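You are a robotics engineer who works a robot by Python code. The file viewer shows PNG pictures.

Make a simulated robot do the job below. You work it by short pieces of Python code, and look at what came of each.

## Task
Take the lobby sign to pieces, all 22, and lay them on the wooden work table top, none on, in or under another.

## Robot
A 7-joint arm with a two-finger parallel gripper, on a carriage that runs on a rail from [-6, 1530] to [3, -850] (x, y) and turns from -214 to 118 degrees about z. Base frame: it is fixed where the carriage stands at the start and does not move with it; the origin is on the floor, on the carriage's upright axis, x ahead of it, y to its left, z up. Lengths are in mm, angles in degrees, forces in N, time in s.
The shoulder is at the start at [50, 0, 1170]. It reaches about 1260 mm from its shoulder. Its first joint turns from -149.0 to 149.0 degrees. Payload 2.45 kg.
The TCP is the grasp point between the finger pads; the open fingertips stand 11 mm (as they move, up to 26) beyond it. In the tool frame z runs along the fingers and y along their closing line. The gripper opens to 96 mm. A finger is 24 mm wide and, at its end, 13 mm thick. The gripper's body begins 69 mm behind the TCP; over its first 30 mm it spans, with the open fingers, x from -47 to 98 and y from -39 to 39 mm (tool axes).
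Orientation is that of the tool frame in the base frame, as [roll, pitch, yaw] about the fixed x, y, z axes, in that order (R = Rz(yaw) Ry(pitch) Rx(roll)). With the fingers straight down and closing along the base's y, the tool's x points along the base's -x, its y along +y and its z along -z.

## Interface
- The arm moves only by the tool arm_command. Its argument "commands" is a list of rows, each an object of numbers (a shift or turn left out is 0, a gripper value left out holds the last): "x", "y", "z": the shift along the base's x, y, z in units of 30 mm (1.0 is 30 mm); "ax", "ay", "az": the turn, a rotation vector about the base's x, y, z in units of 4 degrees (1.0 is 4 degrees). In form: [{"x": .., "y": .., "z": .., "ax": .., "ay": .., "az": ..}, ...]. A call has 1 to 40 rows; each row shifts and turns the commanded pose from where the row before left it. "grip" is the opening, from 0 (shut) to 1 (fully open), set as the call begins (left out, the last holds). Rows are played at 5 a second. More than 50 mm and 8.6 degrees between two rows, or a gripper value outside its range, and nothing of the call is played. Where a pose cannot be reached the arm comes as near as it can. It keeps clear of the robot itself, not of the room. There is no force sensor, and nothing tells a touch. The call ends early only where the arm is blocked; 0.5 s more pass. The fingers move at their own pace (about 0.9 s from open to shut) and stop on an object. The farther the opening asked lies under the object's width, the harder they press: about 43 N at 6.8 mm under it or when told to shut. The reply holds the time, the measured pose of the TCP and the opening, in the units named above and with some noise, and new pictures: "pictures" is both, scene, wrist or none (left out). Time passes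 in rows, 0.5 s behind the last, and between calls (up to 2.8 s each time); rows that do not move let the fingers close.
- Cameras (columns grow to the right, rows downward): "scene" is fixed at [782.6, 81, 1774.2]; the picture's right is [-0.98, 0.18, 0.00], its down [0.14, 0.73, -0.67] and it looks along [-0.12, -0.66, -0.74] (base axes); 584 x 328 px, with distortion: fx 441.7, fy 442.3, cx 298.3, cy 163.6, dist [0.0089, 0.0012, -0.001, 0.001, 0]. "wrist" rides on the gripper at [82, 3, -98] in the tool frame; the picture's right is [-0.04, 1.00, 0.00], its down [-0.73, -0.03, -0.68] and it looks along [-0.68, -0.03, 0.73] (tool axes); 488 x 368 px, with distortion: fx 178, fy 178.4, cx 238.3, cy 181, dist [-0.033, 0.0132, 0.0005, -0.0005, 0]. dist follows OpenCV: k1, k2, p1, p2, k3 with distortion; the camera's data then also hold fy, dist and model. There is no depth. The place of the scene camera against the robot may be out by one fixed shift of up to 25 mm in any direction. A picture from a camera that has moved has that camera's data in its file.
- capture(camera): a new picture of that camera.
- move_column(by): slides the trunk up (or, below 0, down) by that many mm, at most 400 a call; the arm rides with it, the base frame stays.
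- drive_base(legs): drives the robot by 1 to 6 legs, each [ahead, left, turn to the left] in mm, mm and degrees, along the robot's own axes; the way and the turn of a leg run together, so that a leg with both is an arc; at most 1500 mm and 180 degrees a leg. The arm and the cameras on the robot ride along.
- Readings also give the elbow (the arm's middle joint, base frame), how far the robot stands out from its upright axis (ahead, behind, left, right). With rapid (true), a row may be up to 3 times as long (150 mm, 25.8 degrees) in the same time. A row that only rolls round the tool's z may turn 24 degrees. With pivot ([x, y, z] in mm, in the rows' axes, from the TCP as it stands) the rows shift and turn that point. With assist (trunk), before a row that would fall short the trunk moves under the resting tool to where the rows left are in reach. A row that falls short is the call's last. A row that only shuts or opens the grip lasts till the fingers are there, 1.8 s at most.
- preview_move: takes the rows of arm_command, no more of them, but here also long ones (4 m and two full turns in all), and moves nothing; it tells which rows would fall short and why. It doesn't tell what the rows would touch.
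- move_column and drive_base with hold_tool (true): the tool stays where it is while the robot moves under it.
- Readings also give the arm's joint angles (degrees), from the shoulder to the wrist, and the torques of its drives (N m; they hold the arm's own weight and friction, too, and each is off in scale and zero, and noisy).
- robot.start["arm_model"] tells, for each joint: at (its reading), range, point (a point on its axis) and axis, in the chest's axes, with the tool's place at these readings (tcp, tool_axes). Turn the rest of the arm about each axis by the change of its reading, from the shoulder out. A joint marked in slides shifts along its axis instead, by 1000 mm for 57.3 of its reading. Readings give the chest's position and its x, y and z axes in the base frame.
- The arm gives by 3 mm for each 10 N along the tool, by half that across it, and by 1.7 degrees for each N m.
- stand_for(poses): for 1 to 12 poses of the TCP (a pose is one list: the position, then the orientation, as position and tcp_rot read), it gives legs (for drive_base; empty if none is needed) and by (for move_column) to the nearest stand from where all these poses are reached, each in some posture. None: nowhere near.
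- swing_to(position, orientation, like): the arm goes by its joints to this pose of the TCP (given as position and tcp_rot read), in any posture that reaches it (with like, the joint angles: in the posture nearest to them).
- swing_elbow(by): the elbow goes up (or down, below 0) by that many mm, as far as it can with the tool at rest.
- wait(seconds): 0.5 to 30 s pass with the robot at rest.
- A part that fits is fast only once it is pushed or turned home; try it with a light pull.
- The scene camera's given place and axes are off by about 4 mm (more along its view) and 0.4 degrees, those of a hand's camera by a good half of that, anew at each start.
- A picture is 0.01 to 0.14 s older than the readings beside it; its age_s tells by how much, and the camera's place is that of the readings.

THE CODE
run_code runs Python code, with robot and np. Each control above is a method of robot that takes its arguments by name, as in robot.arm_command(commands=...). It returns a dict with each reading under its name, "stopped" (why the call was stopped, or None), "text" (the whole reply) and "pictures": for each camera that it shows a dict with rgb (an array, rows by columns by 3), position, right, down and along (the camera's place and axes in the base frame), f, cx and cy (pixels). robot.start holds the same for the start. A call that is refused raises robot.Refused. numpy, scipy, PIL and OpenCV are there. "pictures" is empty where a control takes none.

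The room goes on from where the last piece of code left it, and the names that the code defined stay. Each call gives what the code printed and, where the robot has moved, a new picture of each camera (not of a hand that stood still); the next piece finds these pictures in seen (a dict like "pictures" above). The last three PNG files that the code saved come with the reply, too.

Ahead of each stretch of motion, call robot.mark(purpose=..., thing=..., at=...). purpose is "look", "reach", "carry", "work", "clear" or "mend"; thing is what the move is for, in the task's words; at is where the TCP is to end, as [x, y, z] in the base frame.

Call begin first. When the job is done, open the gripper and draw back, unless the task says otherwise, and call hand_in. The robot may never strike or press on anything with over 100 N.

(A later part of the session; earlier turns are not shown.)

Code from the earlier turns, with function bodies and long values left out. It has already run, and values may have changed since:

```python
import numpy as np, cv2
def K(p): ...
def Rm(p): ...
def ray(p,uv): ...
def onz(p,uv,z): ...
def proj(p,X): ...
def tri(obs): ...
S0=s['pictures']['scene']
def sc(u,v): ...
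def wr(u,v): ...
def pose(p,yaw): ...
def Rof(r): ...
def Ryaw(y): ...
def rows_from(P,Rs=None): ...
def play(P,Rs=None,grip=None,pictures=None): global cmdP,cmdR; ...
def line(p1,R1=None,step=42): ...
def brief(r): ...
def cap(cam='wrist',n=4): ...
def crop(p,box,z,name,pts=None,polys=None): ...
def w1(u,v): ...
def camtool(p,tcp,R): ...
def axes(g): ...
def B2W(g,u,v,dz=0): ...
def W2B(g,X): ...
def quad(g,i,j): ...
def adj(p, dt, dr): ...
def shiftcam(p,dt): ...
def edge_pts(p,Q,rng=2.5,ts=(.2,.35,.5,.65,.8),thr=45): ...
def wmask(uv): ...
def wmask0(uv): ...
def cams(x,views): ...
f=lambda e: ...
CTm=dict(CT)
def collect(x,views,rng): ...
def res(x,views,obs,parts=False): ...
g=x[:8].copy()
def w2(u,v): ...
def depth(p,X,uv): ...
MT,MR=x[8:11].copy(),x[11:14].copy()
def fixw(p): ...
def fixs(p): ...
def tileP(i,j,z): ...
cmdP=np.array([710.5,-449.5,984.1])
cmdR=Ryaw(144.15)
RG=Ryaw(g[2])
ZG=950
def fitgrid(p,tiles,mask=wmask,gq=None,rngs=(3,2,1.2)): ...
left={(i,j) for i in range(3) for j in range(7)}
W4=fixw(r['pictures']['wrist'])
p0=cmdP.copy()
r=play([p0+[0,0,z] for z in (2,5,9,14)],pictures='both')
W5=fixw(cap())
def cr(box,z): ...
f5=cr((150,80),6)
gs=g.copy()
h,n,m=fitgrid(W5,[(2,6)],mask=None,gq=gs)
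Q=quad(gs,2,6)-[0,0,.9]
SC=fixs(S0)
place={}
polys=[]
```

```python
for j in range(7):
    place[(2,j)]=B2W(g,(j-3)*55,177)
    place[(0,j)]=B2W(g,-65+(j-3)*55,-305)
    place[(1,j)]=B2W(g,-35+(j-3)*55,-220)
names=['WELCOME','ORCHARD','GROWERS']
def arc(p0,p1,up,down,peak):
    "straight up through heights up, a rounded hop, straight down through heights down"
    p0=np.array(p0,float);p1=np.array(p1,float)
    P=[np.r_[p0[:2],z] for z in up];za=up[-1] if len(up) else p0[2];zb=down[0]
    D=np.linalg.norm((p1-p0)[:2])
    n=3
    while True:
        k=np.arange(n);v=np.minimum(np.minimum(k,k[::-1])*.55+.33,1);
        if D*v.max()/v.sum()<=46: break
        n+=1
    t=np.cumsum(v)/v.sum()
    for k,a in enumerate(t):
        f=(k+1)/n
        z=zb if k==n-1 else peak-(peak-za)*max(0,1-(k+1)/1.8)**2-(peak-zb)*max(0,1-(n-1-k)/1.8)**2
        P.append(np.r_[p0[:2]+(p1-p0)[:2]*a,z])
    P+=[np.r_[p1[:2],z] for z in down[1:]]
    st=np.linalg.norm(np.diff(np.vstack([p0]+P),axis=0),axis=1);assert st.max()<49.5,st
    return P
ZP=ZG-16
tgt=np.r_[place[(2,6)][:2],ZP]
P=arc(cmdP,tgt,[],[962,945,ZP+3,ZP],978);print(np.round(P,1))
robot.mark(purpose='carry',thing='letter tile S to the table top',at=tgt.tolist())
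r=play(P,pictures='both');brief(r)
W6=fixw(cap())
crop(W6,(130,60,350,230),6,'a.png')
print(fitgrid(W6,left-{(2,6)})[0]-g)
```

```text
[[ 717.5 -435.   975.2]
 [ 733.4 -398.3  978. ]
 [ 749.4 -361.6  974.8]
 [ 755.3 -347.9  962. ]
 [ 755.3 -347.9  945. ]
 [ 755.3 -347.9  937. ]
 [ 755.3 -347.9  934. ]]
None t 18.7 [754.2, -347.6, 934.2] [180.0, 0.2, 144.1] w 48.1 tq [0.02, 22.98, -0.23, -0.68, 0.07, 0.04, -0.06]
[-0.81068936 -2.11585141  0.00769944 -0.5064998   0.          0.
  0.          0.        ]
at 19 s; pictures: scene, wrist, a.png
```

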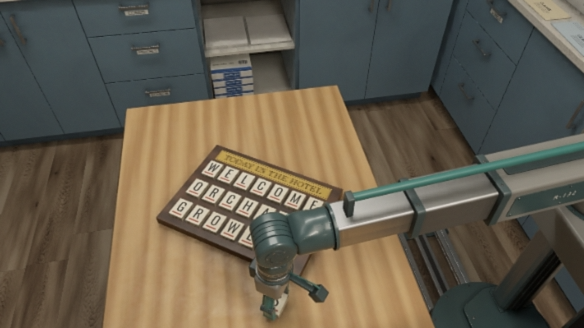

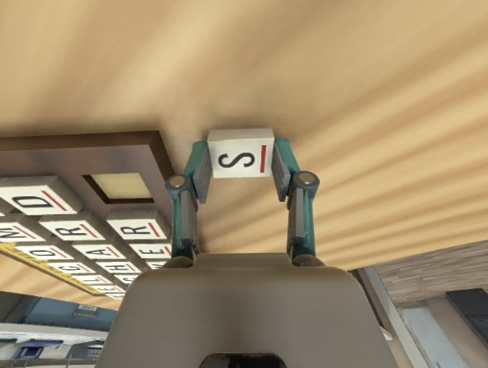

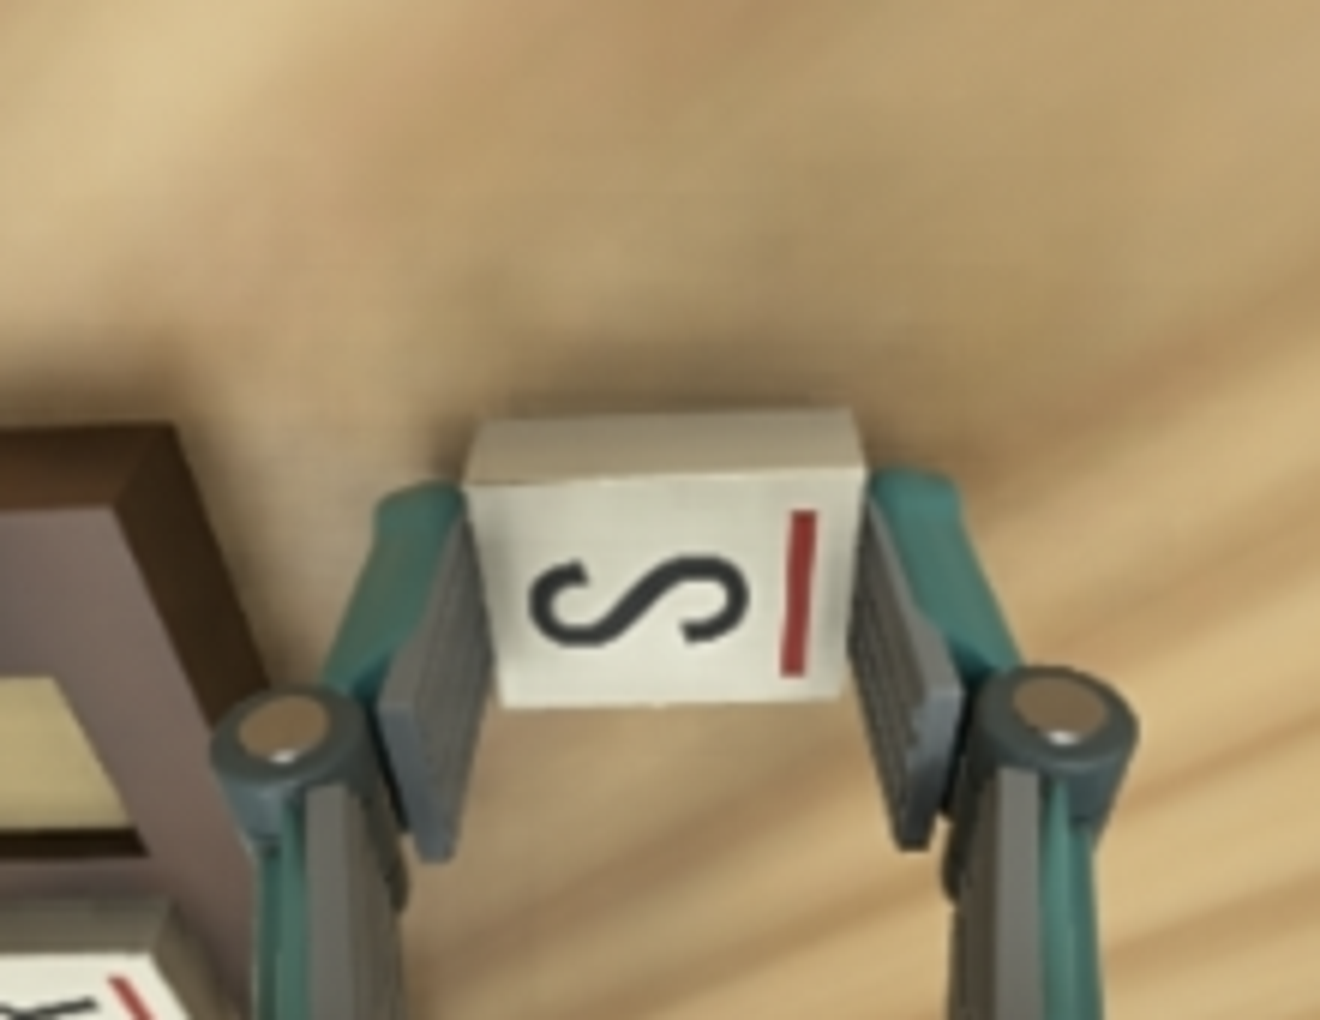

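```python
f6=cr((130,60),6)
h=fitgrid(W6,left-{(2,6)})[0]
X=onz(W6,[f6(110,507)],h[3]-12)[0];print(W2B(h,X),depth(W6,X,f6(172,423)))
X=onz(W6,[f6(148,854)],h[3]-12)[0];print(W2B(h,X),depth(W6,X,f6(139,826)))
crop(W6,(70,120,190,230),10,'a.png')
```

```text
[185.52381664 111.99975314 -12.        ] (np.float64(21.5), np.float64(0.35))
[122.92892993  93.27364966 -12.        ] (np.float64(4.2), np.float64(3.27))
at 19 s; pictures: a.png
```

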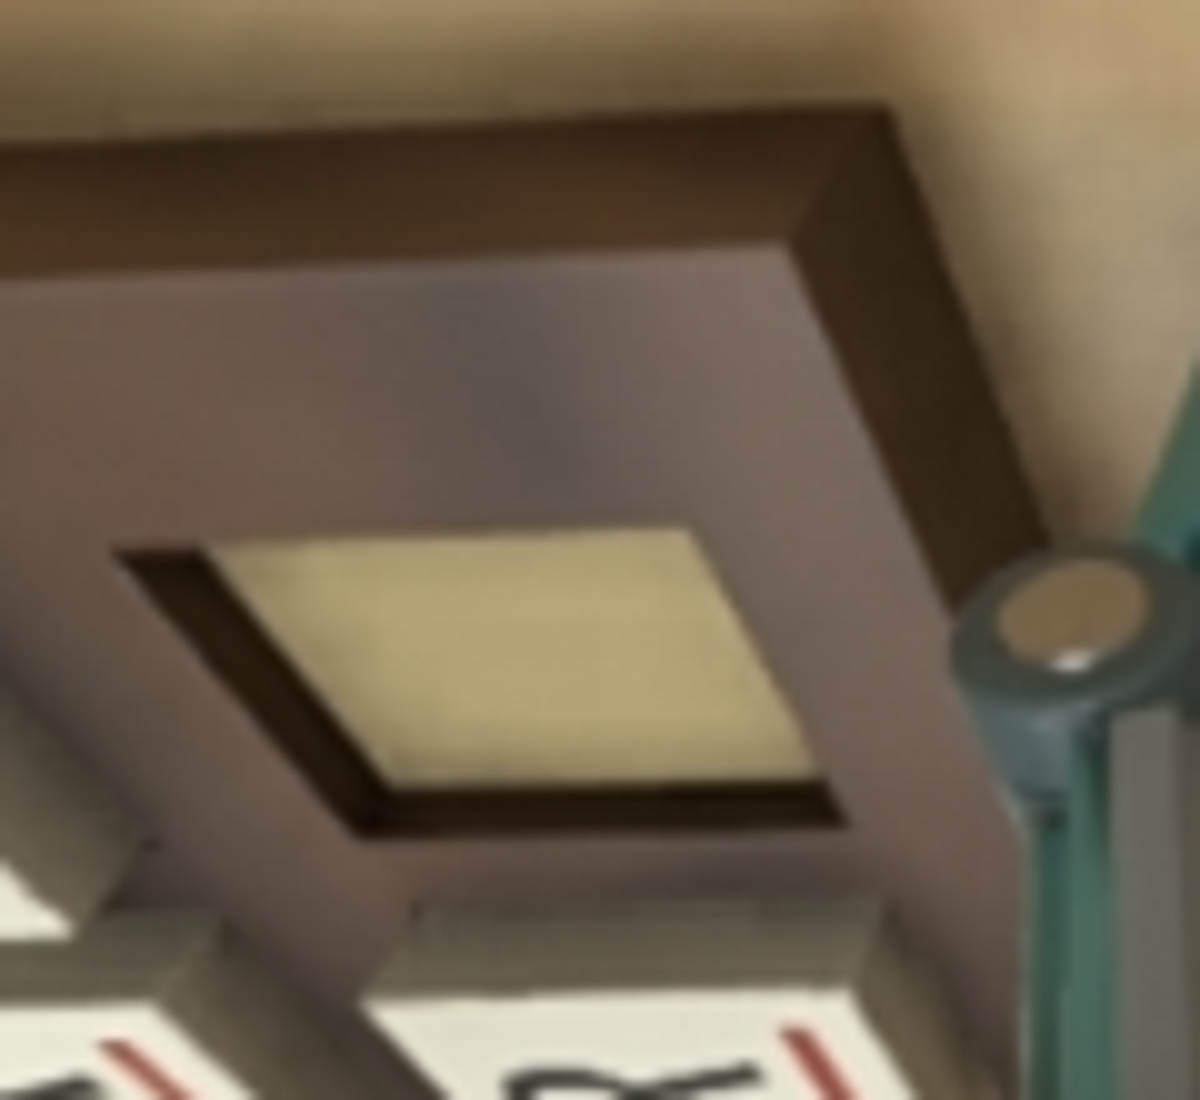

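```python
f7=cr((70,120),10)
X=onz(W6,[f7(356,838)],h[3]-12)[0];print(W2B(h,X),depth(W6,X,f7(394,790)))
ZP=ZG-17
r=play([np.r_[cmdP[:2],ZP]],pictures='wrist');brief(r);Wa=r['pictures']['wrist']
OPEN=56.5/96
robot.mark(purpose='clear',thing='letter tile S',at=cmdP.tolist())
r=play([cmdP.copy()],grip=OPEN,pictures='wrist');brief(r);Wb=r['pictures']['wrist']
left.discard((2,6))
def tshift(A,B,box=(214,146,268,172)):
    x0,y0,x1,y1=box
    a=cv2.cvtColor(A['rgb'],cv2.COLOR_RGB2GRAY).astype(np.float32);b=cv2.cvtColor(B['rgb'],cv2.COLOR_RGB2GRAY).astype(np.float32)
    a=cv2.resize(a[y0:y1,x0:x1],None,fx=5,fy=5,interpolation=cv2.INTER_CUBIC);b=cv2.resize(b[y0-8:y1+8,x0-8:x1+8],None,fx=5,fy=5,interpolation=cv2.INTER_CUBIC)
    m=cv2.matchTemplate(b,a,cv2.TM_CCOEFF_NORMED);_,v,_,l=cv2.minMaxLoc(m);return (l[0]-40)/5,(l[1]-40)/5,round(v,2)
print('grip->placed',tshift(W4,Wa),'placed->open',tshift(Wa,Wb))
ZG=949.5;ZP=ZG-17
tgt=tileP(2,5,ZG)
P=arc(cmdP,tgt,[940,958],[972,964,955,ZG],980);print(np.round(P,1))
robot.mark(purpose='reach',thing='letter tile R (row GROWERS)',at=tgt.tolist())
r=play(P,pictures='both');brief(r)
W7=fixw(cap())
h,n,m=fitgrid(W7,left);print((h-g)[:4].round(2),n,m)
crop(W7,(150,100,340,230),7,'a.png',polys=[proj(W7,quad(h,i,j)) for i,j in left if j>3])
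def intool(p,X):
    "X in the tool frame, through the camera's own mount"
    c=adj(CTm,MT,MR);return c['position']+Rm(c)@(Rm(p).T@(X-p['position']))
print(intool(W7,quad(h,2,5).mean(0)).round(1))
```

```text
[122.71164227  43.93616638 -12.        ] (np.float64(6.5), np.float64(0.35))
None t 19.2 [754.3, -347.4, 933.6] [180.0, 0.3, 144.1] w 48.1 tq [-0.29, 22.91, -0.99, -1.63, -0.04, 0.0, 0.06]
None t 20.0 [754.3, -347.4, 933.4] [180.0, 0.3, 144.1] w 56.8 tq [0.41, 22.77, -0.81, -1.39, 0.01, 0.07, 0.04]
grip->placed (0.0, 0.0, 1.0) placed->open (0.0, -0.2, 0.99)
[[ 755.3 -347.9  940. ]
 [ 755.3 -347.9  958. ]
 [ 754.8 -360.3  975.7]
 [ 753.4 -393.3  980. ]
 [ 751.8 -430.9  980. ]
 [ 750.4 -463.9  978.4]
 [ 749.9 -476.3  972. ]
 [ 749.9 -476.3  964. ]
 [ 749.9 -476.3  955. ]
 [ 749.9 -476.3  949.5]]
None t 22.6 [748.5, -476.8, 949.6] [180.0, 0.3, 144.1] w 56.8 tq [-0.18, 22.77, 0.11, -0.73, 0.0, 0.09, 0.03]
[ 0.23 -0.43  0.08 -0.85] 185 0.1721903244012994
[-0.4  0.8 14.8]
at 23 s; pictures: scene, wrist, a.png
```

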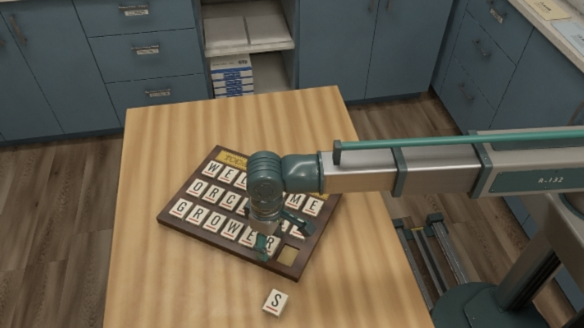

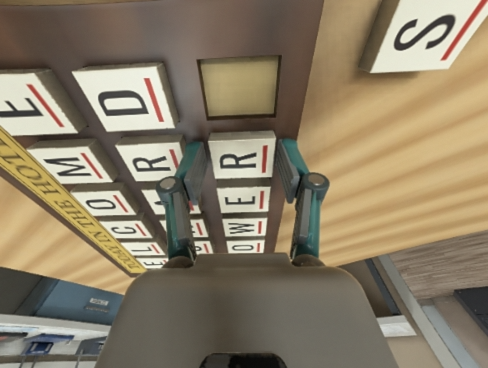

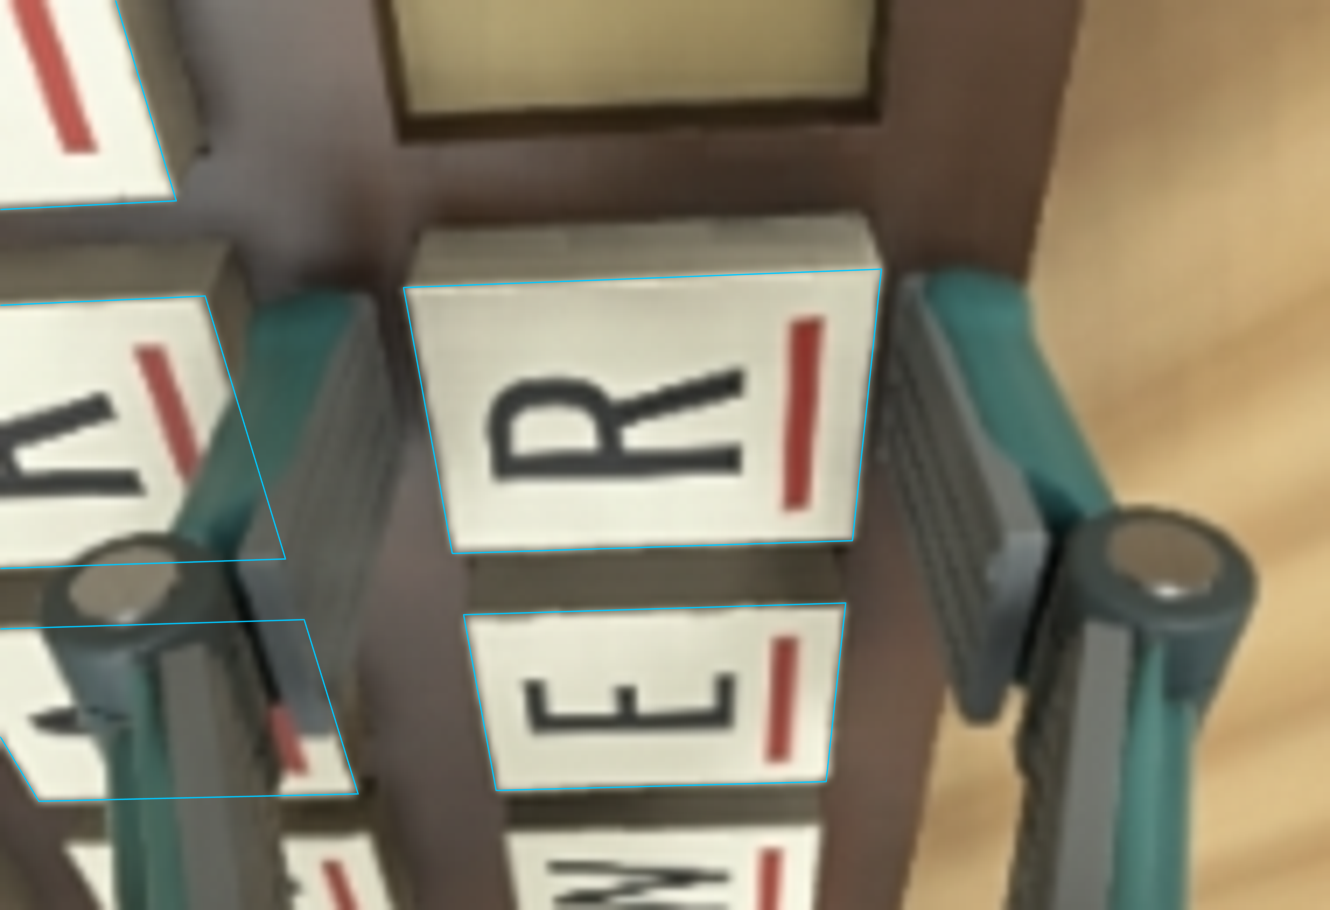

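```python
ZP=ZG-17.3
bias=np.zeros(3)
def nm(k): return f"letter tile {names[k[0]][k[1]]} (no. {k[1]+1} of {names[k[0]]})"
class Halt(Exception): pass
def chk(r):
    if r['stopped']: raise Halt('stopped: '+str(r['stopped']))
    e=np.array(r['position'])-cmdP
    if np.abs(e).max()>4: raise Halt('off pose %s'%e)
def align(k,p):
    p=fixw(p);h,n,m=fitgrid(p,left)
    if h is None: raise Halt('no fit')
    t=intool(p,quad(h,*k).mean(0));print('  at',nm(k),'in tool',t.round(1),'grid',(h-g)[:4].round(1),n,round(m,2))
    return t
def move_tile(k,peak=976,down=None):
    tgt=np.r_[place[k][:2],ZP]
    robot.mark(purpose='work',thing=nm(k)+': grip it',at=cmdP.tolist())
    r=play([cmdP.copy()],grip=40/96,pictures='wrist');chk(r);A=r['pictures']['wrist'];w=r['grip_width']
    if not 46<w<50: raise Halt('width %s'%w)
    robot.mark(purpose='carry',thing=nm(k)+' out of the board and onto the table top',at=tgt.tolist())
    z0=cmdP[2]
    r=play(arc(cmdP,tgt,[z0+3,z0+9,z0+20] if peak<980 else [z0+3,z0+10,z0+26],down or [960,943,ZP+2.5,ZP],peak),pictures='wrist');chk(r);B=r['pictures']['wrist']
    sh=tshift(A,B)
    if not 46<r['grip_width']<50 or sh[2]<.85 or max(abs(sh[0]),abs(sh[1]))>2.5: raise Halt('tile shifted %s %s'%(sh,r['grip_width']))
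    tq=r['joint torques'][1]
    robot.mark(purpose='clear',thing=nm(k),at=cmdP.tolist())
    r=play([cmdP.copy()],grip=OPEN,pictures='wrist');chk(r);Cc=r['pictures']['wrist']
    left.discard(k)
    print(nm(k),'w',w,'shift in hand',sh,'on release',tshift(B,Cc),'tq',tq,r['joint torques'][1],'err',(np.array(r['position'])-cmdP).round(1),'t',r['t'])
    if r['grip_width']<54: raise Halt('not open')
def reach(k,peak=980):
    global bias
    tgt=tileP(*k,ZG)+bias
    robot.mark(purpose='reach',thing=nm(k),at=tgt.tolist())
    r=play(arc(cmdP,tgt,[ZP+8,ZP+27],[972,964,955,tgt[2]],peak),pictures='wrist');chk(r)
    t=align(k,r['pictures']['wrist'])
    if abs(t[1])>2.5 or abs(t[0])>4 or abs(t[2]-15)>2.2: raise Halt('misaligned')
    e=RG.apply(t-[0,0,15]);bias=bias+.5*e*[1,1,0]
try:
    move_tile((2,5));reach((2,4));move_tile((2,4));reach((2,3))
except Halt as e: print('HALT',e)
print(bias)
```

```text
letter tile R (no. 6 of GROWERS) w 48.0 shift in hand (0.0, 0.0, 1.0) on release (0.0, -0.2, 0.99) tq 24.8 24.02 err [0.2 2.6 1.7] t 26.9
  at letter tile E (no. 5 of GROWERS) in tool [-0.9  0.4 15.3] grid [-1.4 -0.5 -0.1  0.5] 193 0.16
letter tile E (no. 5 of GROWERS) w 48.0 shift in hand (0.0, 0.0, 1.0) on release (0.0, 0.0, 0.99) tq 25.6 26.25 err [-0.9  0.2  1. ] t 33.5
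  at letter tile W (no. 4 of GROWERS) in tool [ 0.5  0.8 15.4] grid [-0.2  0.9 -0.   0.2] 186 0.16
[0.49177593 0.35613394 0.        ]
at 36 s; pictures: scene, wrist
```

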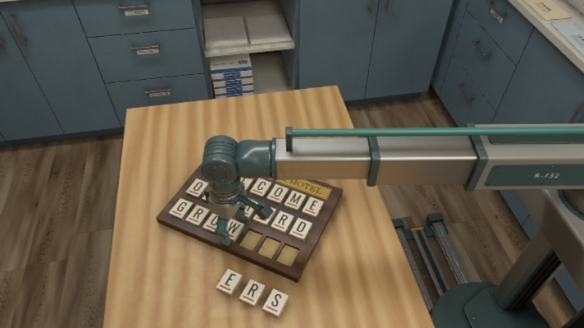

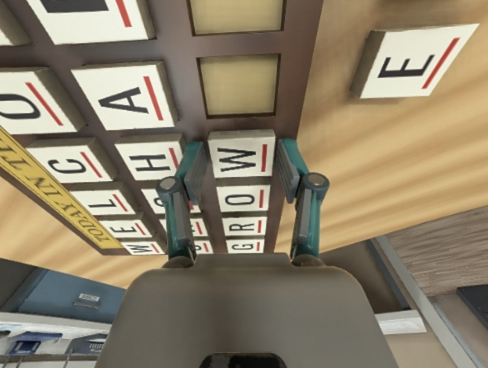

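```python
def chk(r):
    if r['stopped']: raise Halt('stopped: '+str(r['stopped']))
    e=np.array(r['position'])-cmdP
    if np.abs(e).max()>5: raise Halt('off pose %s'%e)
try:
    move_tile((2,3))
    for j in (2,1,0): reach((2,j));move_tile((2,j))
    reach((0,0))
except Halt as e: print('HALT',e)
print(bias)
```

```text
letter tile W (no. 4 of GROWERS) w 47.9 shift in hand (0.0, 0.0, 1.0) on release (0.0, 0.8, 0.98) tq 26.38 28.1 err [-0.2  0.9  0.1] t 40.3
  at letter tile O (no. 3 of GROWERS) in tool [ 0.8  0.6 16.1] grid [-0.1 -0.7  0.   1. ] 169 0.21
letter tile O (no. 3 of GROWERS) w 48.0 shift in hand (0.0, 0.0, 1.0) on release (0.0, -0.6, 0.98) tq 28.23 28.27 err [ 0.  -0.4  2. ] t 47.0
  at letter tile R (no. 2 of GROWERS) in tool [ 0.7  0.3 15.7] grid [-1.6  0.7  0.1  0.2] 123 0.17
letter tile R (no. 2 of GROWERS) w 48.0 shift in hand (0.0, 0.0, 1.0) on release (0.0, 0.0, 0.99) tq 29.81 30.04 err [-1.8 -0.4  1.5] t 53.3
  at letter tile G (no. 1 of GROWERS) in tool [ 0.8  0.1 16.1] grid [ 0.5  1.2  0.  -0.4] 86 0.25
letter tile G (no. 1 of GROWERS) w 48.1 shift in hand (0.0, 0.0, 1.0) on release (0.0, 1.0, 0.98) tq 30.8 32.41 err [-0.5  0.1  0.2] t 60.1
  at letter tile W (no. 1 of WELCOME) in tool [ 1.3  1.8 16. ] grid [-0.7  2.9 -0.1 -0.3] 69 0.19
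[-0.17215744  2.5973979   0.        ]
at 63 s; pictures: scene, wrist
```

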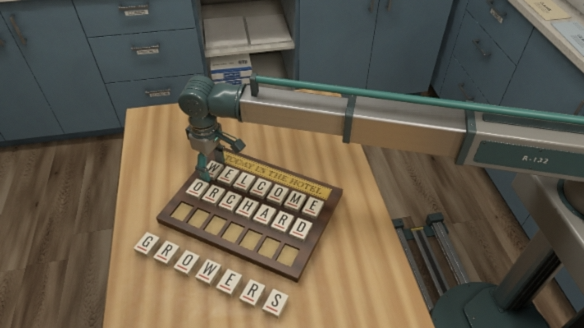

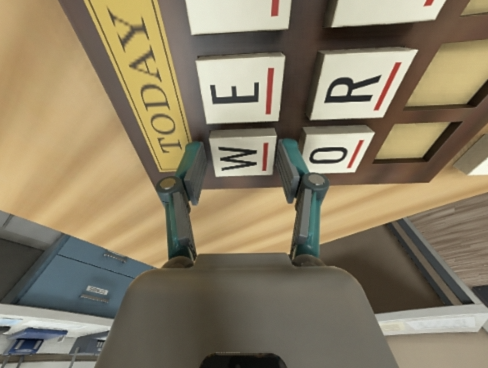

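```python
def boardcheck():
    p=fixs(robot.capture(camera='scene')['pictures']['scene'])
    h,n,m=fitgrid(p,left,mask=None,rngs=(1.5,1.2)); print('board by scene',None if h is None else (h-g)[:4].round(1),n)
boardcheck()
try:
    move_tile((0,0),peak=978)
    for j in (1,2,3): reach((0,j));move_tile((0,j),peak=978)
    reach((0,4))
except Halt as e: print('HALT',e)
print(bias);boardcheck()
```

```text
board by scene [0.1 0.4 0.  0.4] 129
letter tile W (no. 1 of WELCOME) w 47.9 shift in hand (0.0, 0.0, 0.98) on release (-0.2, 0.8, 0.98) tq 28.69 31.21 err [-1.8 -0.3  0. ] t 68.3
  at letter tile E (no. 2 of WELCOME) in tool [-0.8  1.1 14.9] grid [-0.1  1.8  0.   0.6] 67 0.21
letter tile E (no. 2 of WELCOME) w 48.1 shift in hand (0.0, 0.0, 0.97) on release (0.0, -0.4, 0.98) tq 28.44 28.97 err [-0.7  0.2  1.5] t 76.8
  at letter tile L (no. 3 of WELCOME) in tool [-1.1  0.2 15. ] grid [-0.5  0.6  0.  -0.5] 81 0.24
letter tile L (no. 3 of WELCOME) w 48.0 shift in hand (0.0, 0.0, 0.97) on release (0.0, -0.2, 0.98) tq 26.99 26.84 err [-1.2  0.4  0.8] t 84.9
  at letter tile C (no. 4 of WELCOME) in tool [-1.   0.3 15.5] grid [ 0.8  1.7 -0.  -0.4] 87 0.23
letter tile C (no. 4 of WELCOME) w 48.1 shift in hand (0.0, 0.0, 0.98) on release (0.0, -0.2, 0.98) tq 24.96 24.7 err [-2.8 -0.3  1.3] t 93.1
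  at letter tile O (no. 5 of WELCOME) in tool [ 0.2 -0.3 16.1] grid [ 1.5  0.3 -0.1  0.2] 87 0.24
[1.26312702 2.30974514 0.        ]
board by scene [ 0.   0.4 -0.   0.4] 136
at 96 s; pictures: scene, wrist
```

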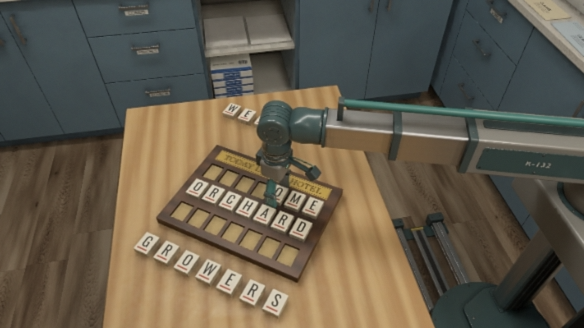

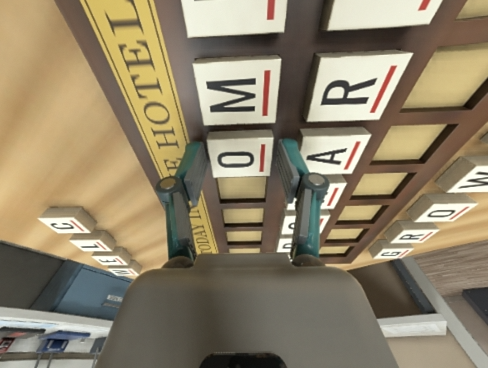

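```python
try:
    move_tile((0,4),peak=978)
    for j in (5,6): reach((0,j));move_tile((0,j),peak=978)
    reach((1,6))
except Halt as e: print('HALT',e)
print(bias);boardcheck()
```

```text
letter tile O (no. 5 of WELCOME) w 48.1 shift in hand (0.0, 0.0, 0.99) on release (0.0, 0.8, 0.98) tq 20.96 22.93 err [-1.7 -2.1  0.6] t 101.1
  at letter tile M (no. 6 of WELCOME) in tool [-1.6  0.6 17. ] grid [ 2.3 -0.3  0.1 -0.8] 72 0.22
letter tile M (no. 6 of WELCOME) w 48.0 shift in hand (0.0, 0.0, 0.99) on release (0.0, 0.6, 0.97) tq 20.99 22.04 err [-0.5 -0.3  0. ] t 109.0
  at letter tile E (no. 7 of WELCOME) in tool [-0.  -0.1 16. ] grid [ 1.3 -0.2 -0.1  0.4] 33 0.15
letter tile E (no. 7 of WELCOME) w 48.1 shift in hand (0.0, 0.0, 0.99) on release (0.0, 1.0, 0.98) tq 17.74 19.99 err [-2.2 -1.1  0.3] t 117.0
  at letter tile D (no. 7 of ORCHARD) in tool [-0.7 -1.6 15.8] grid [ 0.5 -0.4  0.1  0.8] 69 0.15
[1.91681459 1.16843202 0.        ]
board by scene [ 0.1 -0.3 -0.  -0.4] 102
at 120 s; pictures: scene, wrist
```

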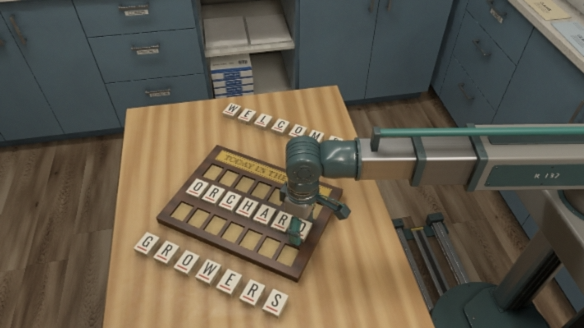

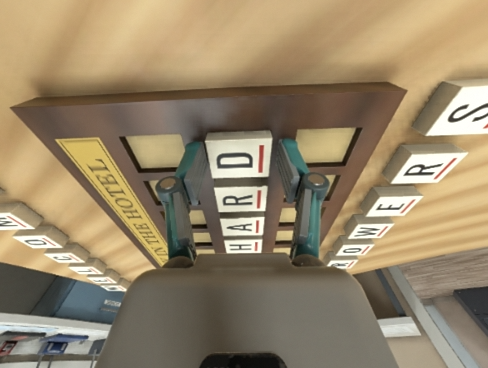

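```python
try:
    move_tile((1,6),peak=978)
    for j in (5,4,3): reach((1,j));move_tile((1,j),peak=978)
    reach((1,2))
except Halt as e: print('HALT',e)
print(bias);boardcheck()
```

```text
letter tile D (no. 7 of ORCHARD) w 47.9 shift in hand (0.0, 0.0, 0.99) on release (0.0, 0.0, 0.99) tq 18.32 18.77 err [-1.7 -0.7  1.2] t 125.3
  at letter tile R (no. 6 of ORCHARD) in tool [-0.6  0.4 15.6] grid [ 0.9 -0.1  0.   0.2] 73 0.12
letter tile R (no. 6 of ORCHARD) w 48.1 shift in hand (0.0, 0.0, 0.99) on release (0.0, 0.0, 0.99) tq 20.18 20.61 err [-0.2 -1.4  1.1] t 133.3
  at letter tile A (no. 5 of ORCHARD) in tool [ 0.4 -0.5 15.7] grid [ 0.4  1.5  0.  -0.1] 73 0.13
letter tile A (no. 5 of ORCHARD) w 48.0 shift in hand (0.0, 0.0, 0.99) on release (0.0, 0.0, 0.99) tq 21.85 21.89 err [-0.7 -2.   2.1] t 141.4
  at letter tile H (no. 4 of ORCHARD) in tool [ 0.5 -0.7 16.2] grid [-0.3  0.9 -0.  -0.2] 73 0.13
letter tile H (no. 4 of ORCHARD) w 48.2 shift in hand (0.0, 0.0, 0.99) on release (0.0, 0.8, 0.98) tq 23.09 24.6 err [-2.2 -1.1 -0.5] t 149.2
  at letter tile C (no. 3 of ORCHARD) in tool [ 1.6  1.2 16.1] grid [ 1.1  0.7 -0.2 -0.1] 52 0.14
[1.30009714 1.90399533 0.        ]
board by scene [ 0.2  1.9 -0.2  1.7] 24
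at 152 s; pictures: scene, wrist
```

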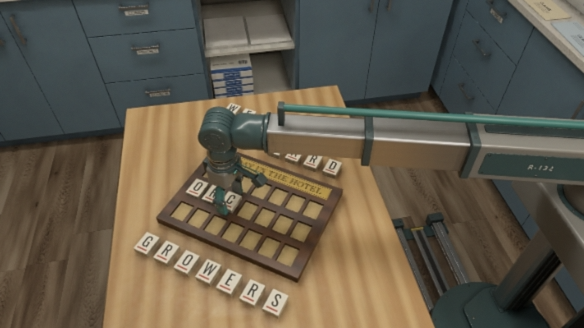

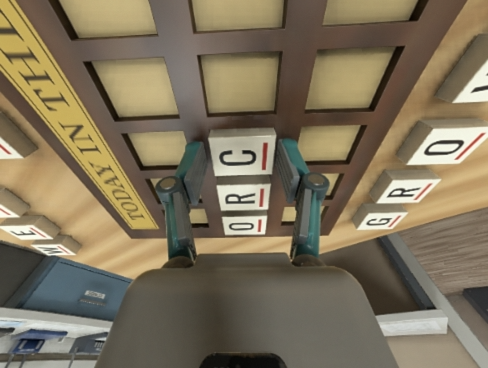

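```python
try:
    move_tile((1,2),peak=978)
    for j in (1,0): reach((1,j));move_tile((1,j),peak=978)
except Halt as e: print('HALT',e)
print(bias,left,cmdP)
```

```text
letter tile C (no. 3 of ORCHARD) w 48.0 shift in hand (0.0, 0.0, 0.99) on release (0.0, 0.0, 0.99) tq 26.16 25.77 err [-0.9 -1.8  1. ] t 157.0
  at letter tile R (no. 2 of ORCHARD) in tool [ 0.8  2.9 14.9] grid [-0.6  3.1 -0.3 -0.1] 32 0.14
HALT misaligned
[1.30009714 1.90399533 0.        ] {(1, 0), (1, 1)} [ 864.57655637 -641.04999914  949.5       ]
at 160 s; pictures: scene, wrist
```

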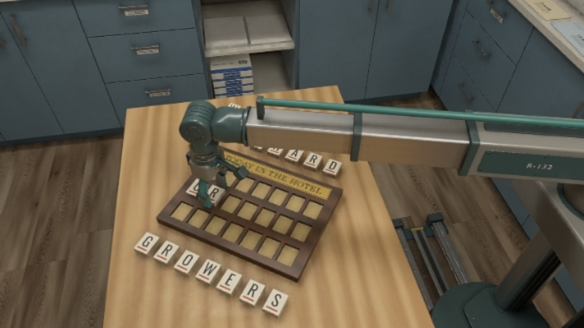

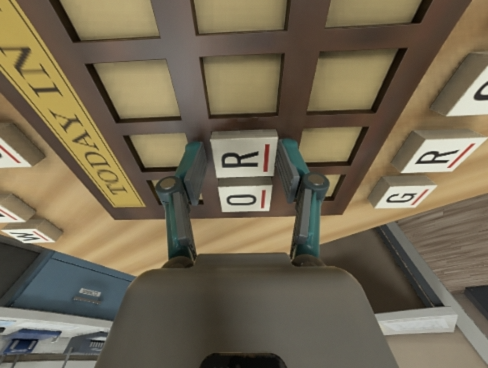

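```python
t=align((1,1),cap())
e=RG.apply(t-[0,0,15])*[1,1,0]*.85;bias=bias+e
tgt=cmdP+e
robot.mark(purpose='reach',thing=nm((1,1)),at=tgt.tolist())
try:
    r=play([tgt],pictures='wrist');chk(r);t=align((1,1),r['pictures']['wrist'])
    if abs(t[1])>2.5: raise Halt('still off')
    move_tile((1,1),peak=978)
    reach((1,0));move_tile((1,0),peak=978)
except Halt as e: print('HALT',e)
print(bias,left,cmdP)
```

```text
at letter tile R (no. 2 of ORCHARD) in tool [ 0.8  2.8 15. ] grid [-0.7  3.  -0.3 -0.2] 31 0.14
  at letter tile R (no. 2 of ORCHARD) in tool [-0.8 -0.1 15.2] grid [-0.4  0.6 -0.1 -1.3] 33 0.2
letter tile R (no. 2 of ORCHARD) w 48.0 shift in hand (0.0, 0.0, 0.98) on release (0.0, 0.8, 0.99) tq 27.62 27.61 err [-0.2 -1.8 -1.1] t 165.2
  at letter tile O (no. 1 of ORCHARD) in tool [-0.3 -1.2 16.9] grid [ 0.9  1.3 -0.  -0.3] 13 0.11
letter tile O (no. 1 of ORCHARD) w 48.1 shift in hand (0.0, 0.0, 0.98) on release (-0.6, 0.4, 0.98) tq 26.6 29.87 err [-0.7 -1.1 -0.5] t 172.8
[1.92281209 3.67638042 0.        ] set() [ 820.83343664 -883.18218884  932.2       ]
at 173 s; pictures: scene, wrist
```

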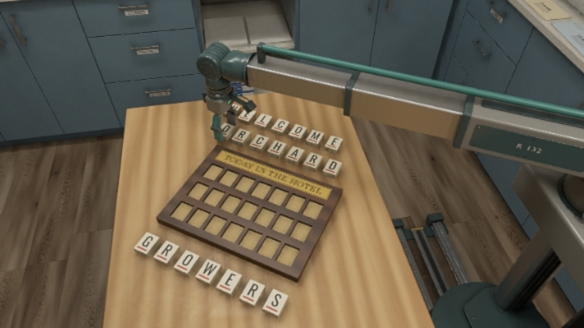

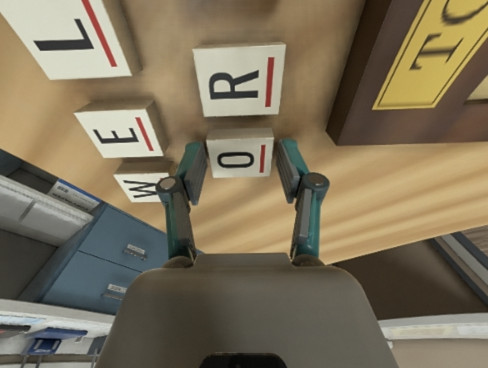

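```python
end=np.array([700,-850,1140.])
robot.mark(purpose='clear',thing='hand away from the pieces of the lobby sign',at=end.tolist())
p0=cmdP.copy()
r=play([p0+[0,0,8],p0+[0,0,30],p0+[0,0,60]]);brief(r)
P,Rs=line(end,cmdR)
r=play(P,grip=1,pictures='both');brief(r)
SF=cap('scene');WF=cap()
crop(SF,(110,70,400,328),5,'a.png')
crop(WF,(0,0,488,270),3,'b.png')
```

```text
None t 174.0 [819.5, -883.6, 993.2] [-179.8, 0.3, 144.3] w 56.7 tq [-0.31, 30.19, 2.46, 1.81, -0.09, -0.03, 0.06]
None t 175.9 [698.9, -851.6, 1139.9] [-179.8, 0.3, 144.3] w 95.6 tq [0.28, 25.34, 9.33, 6.45, -0.28, -0.05, -0.11]
at 176 s; pictures: scene, wrist, a.png, b.png
```

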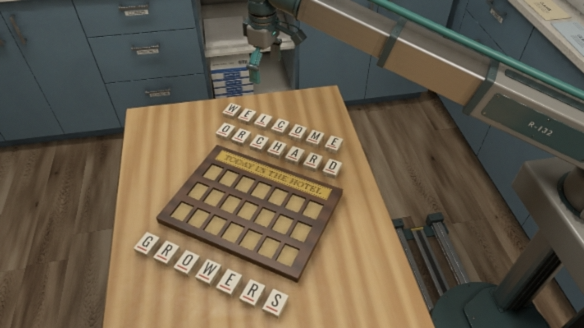

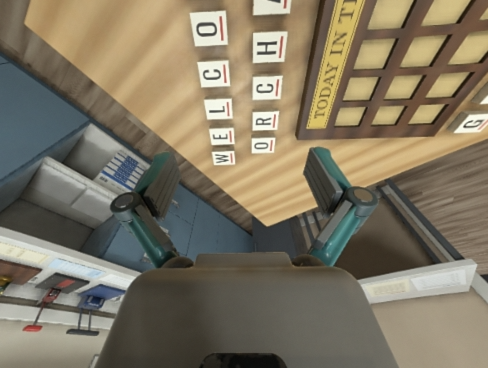

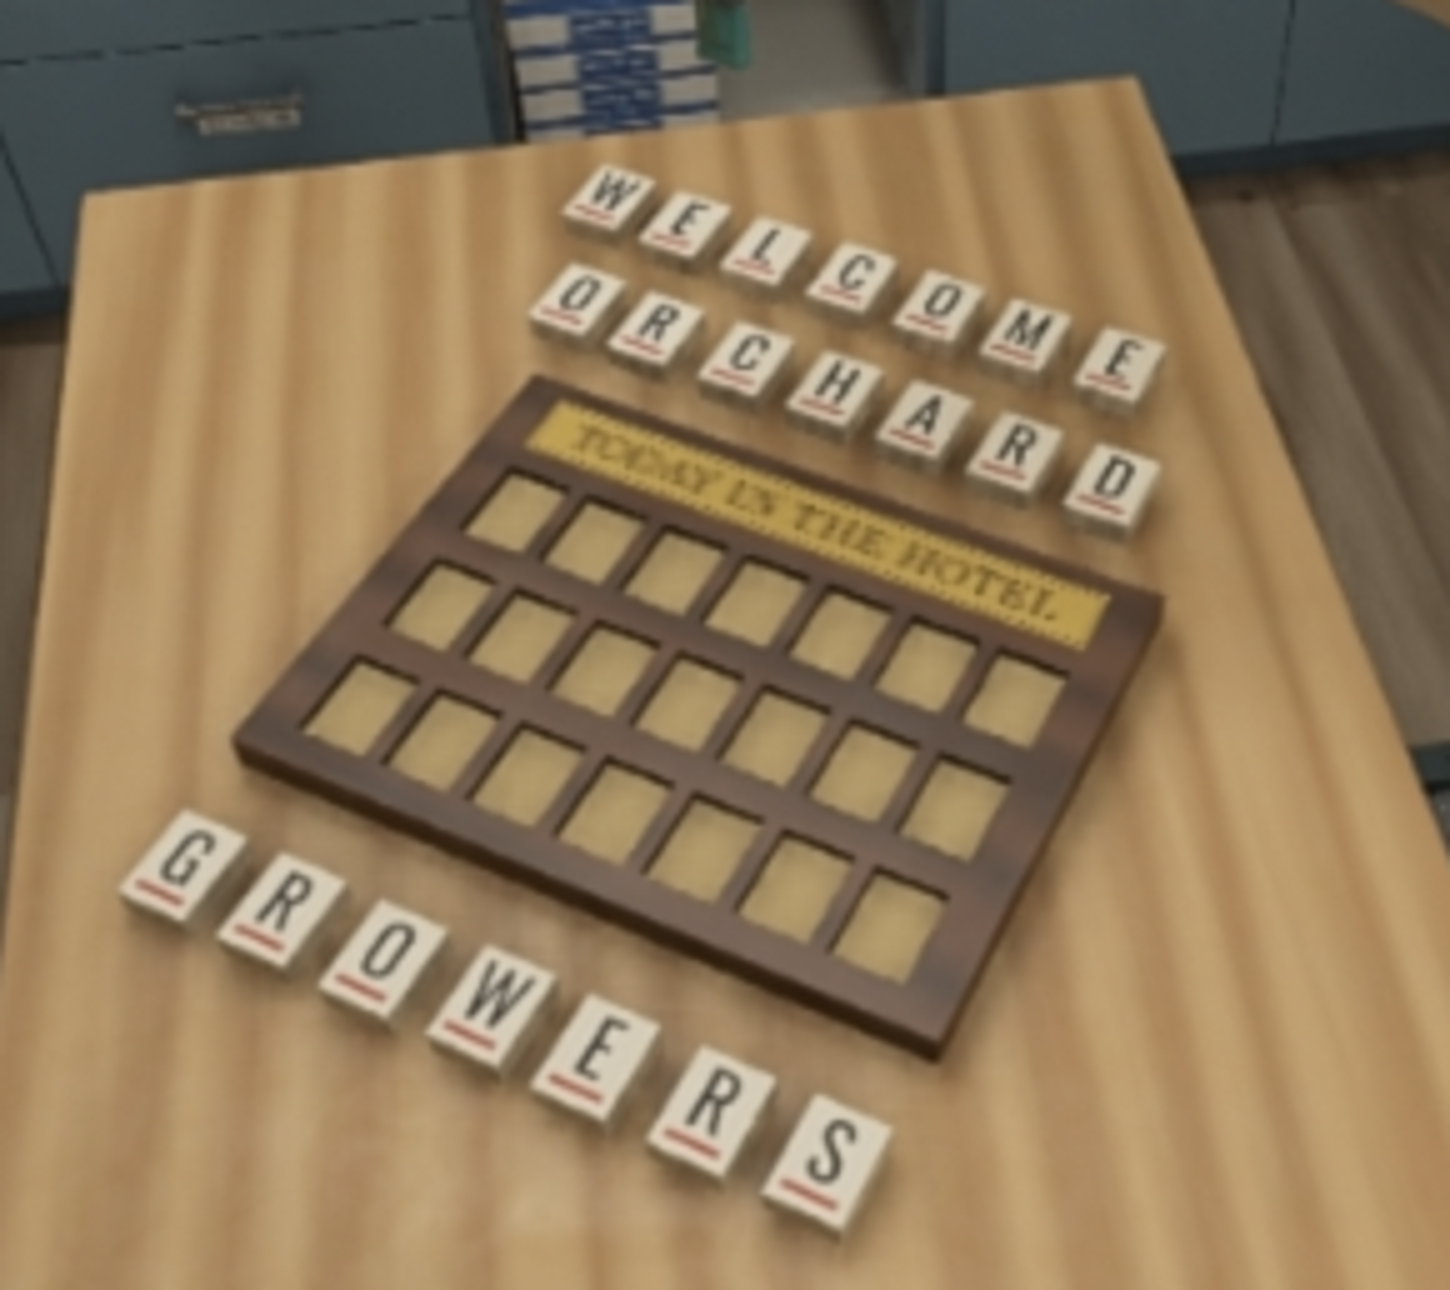

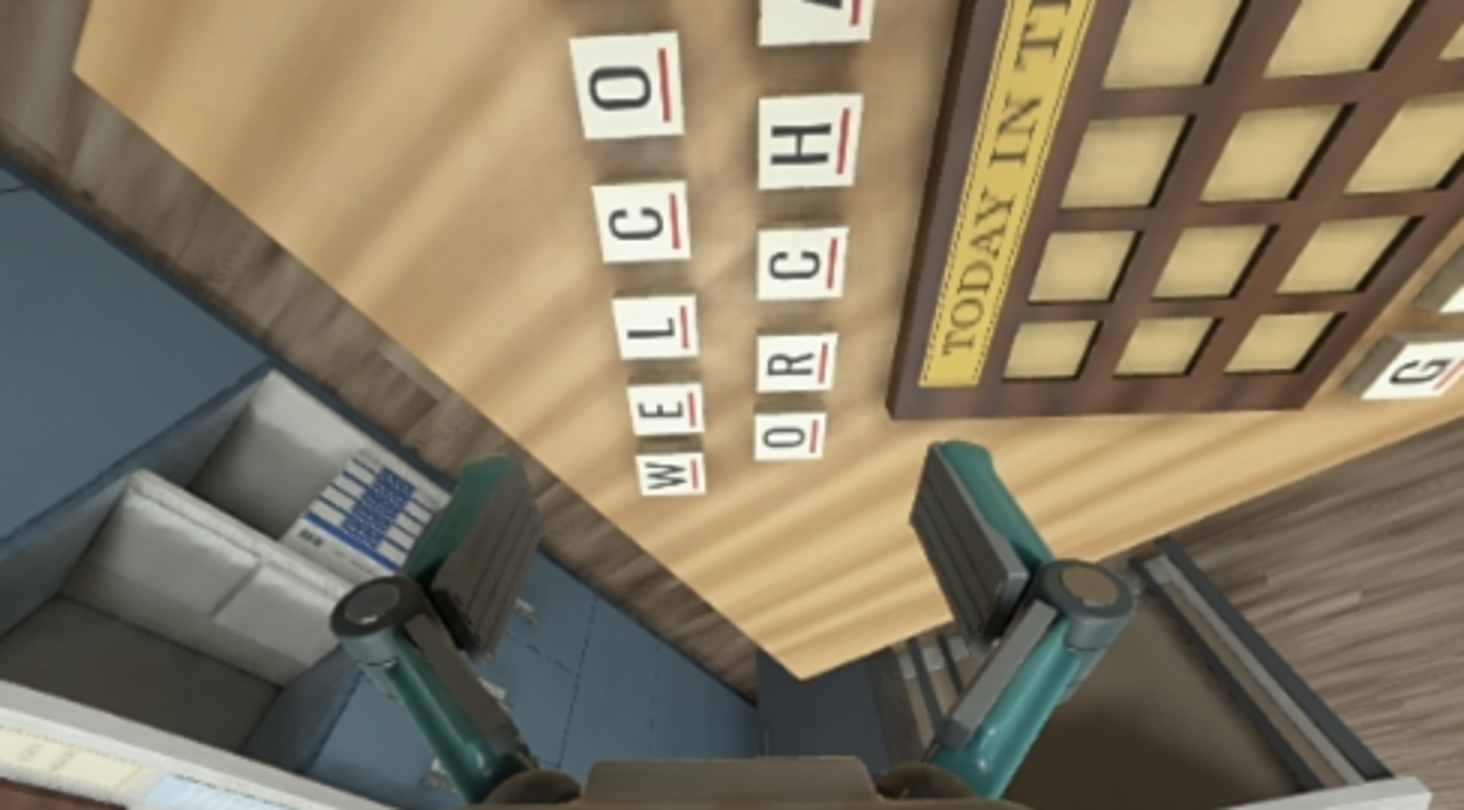

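Request:
hand_in()

```text
Handed in.
```

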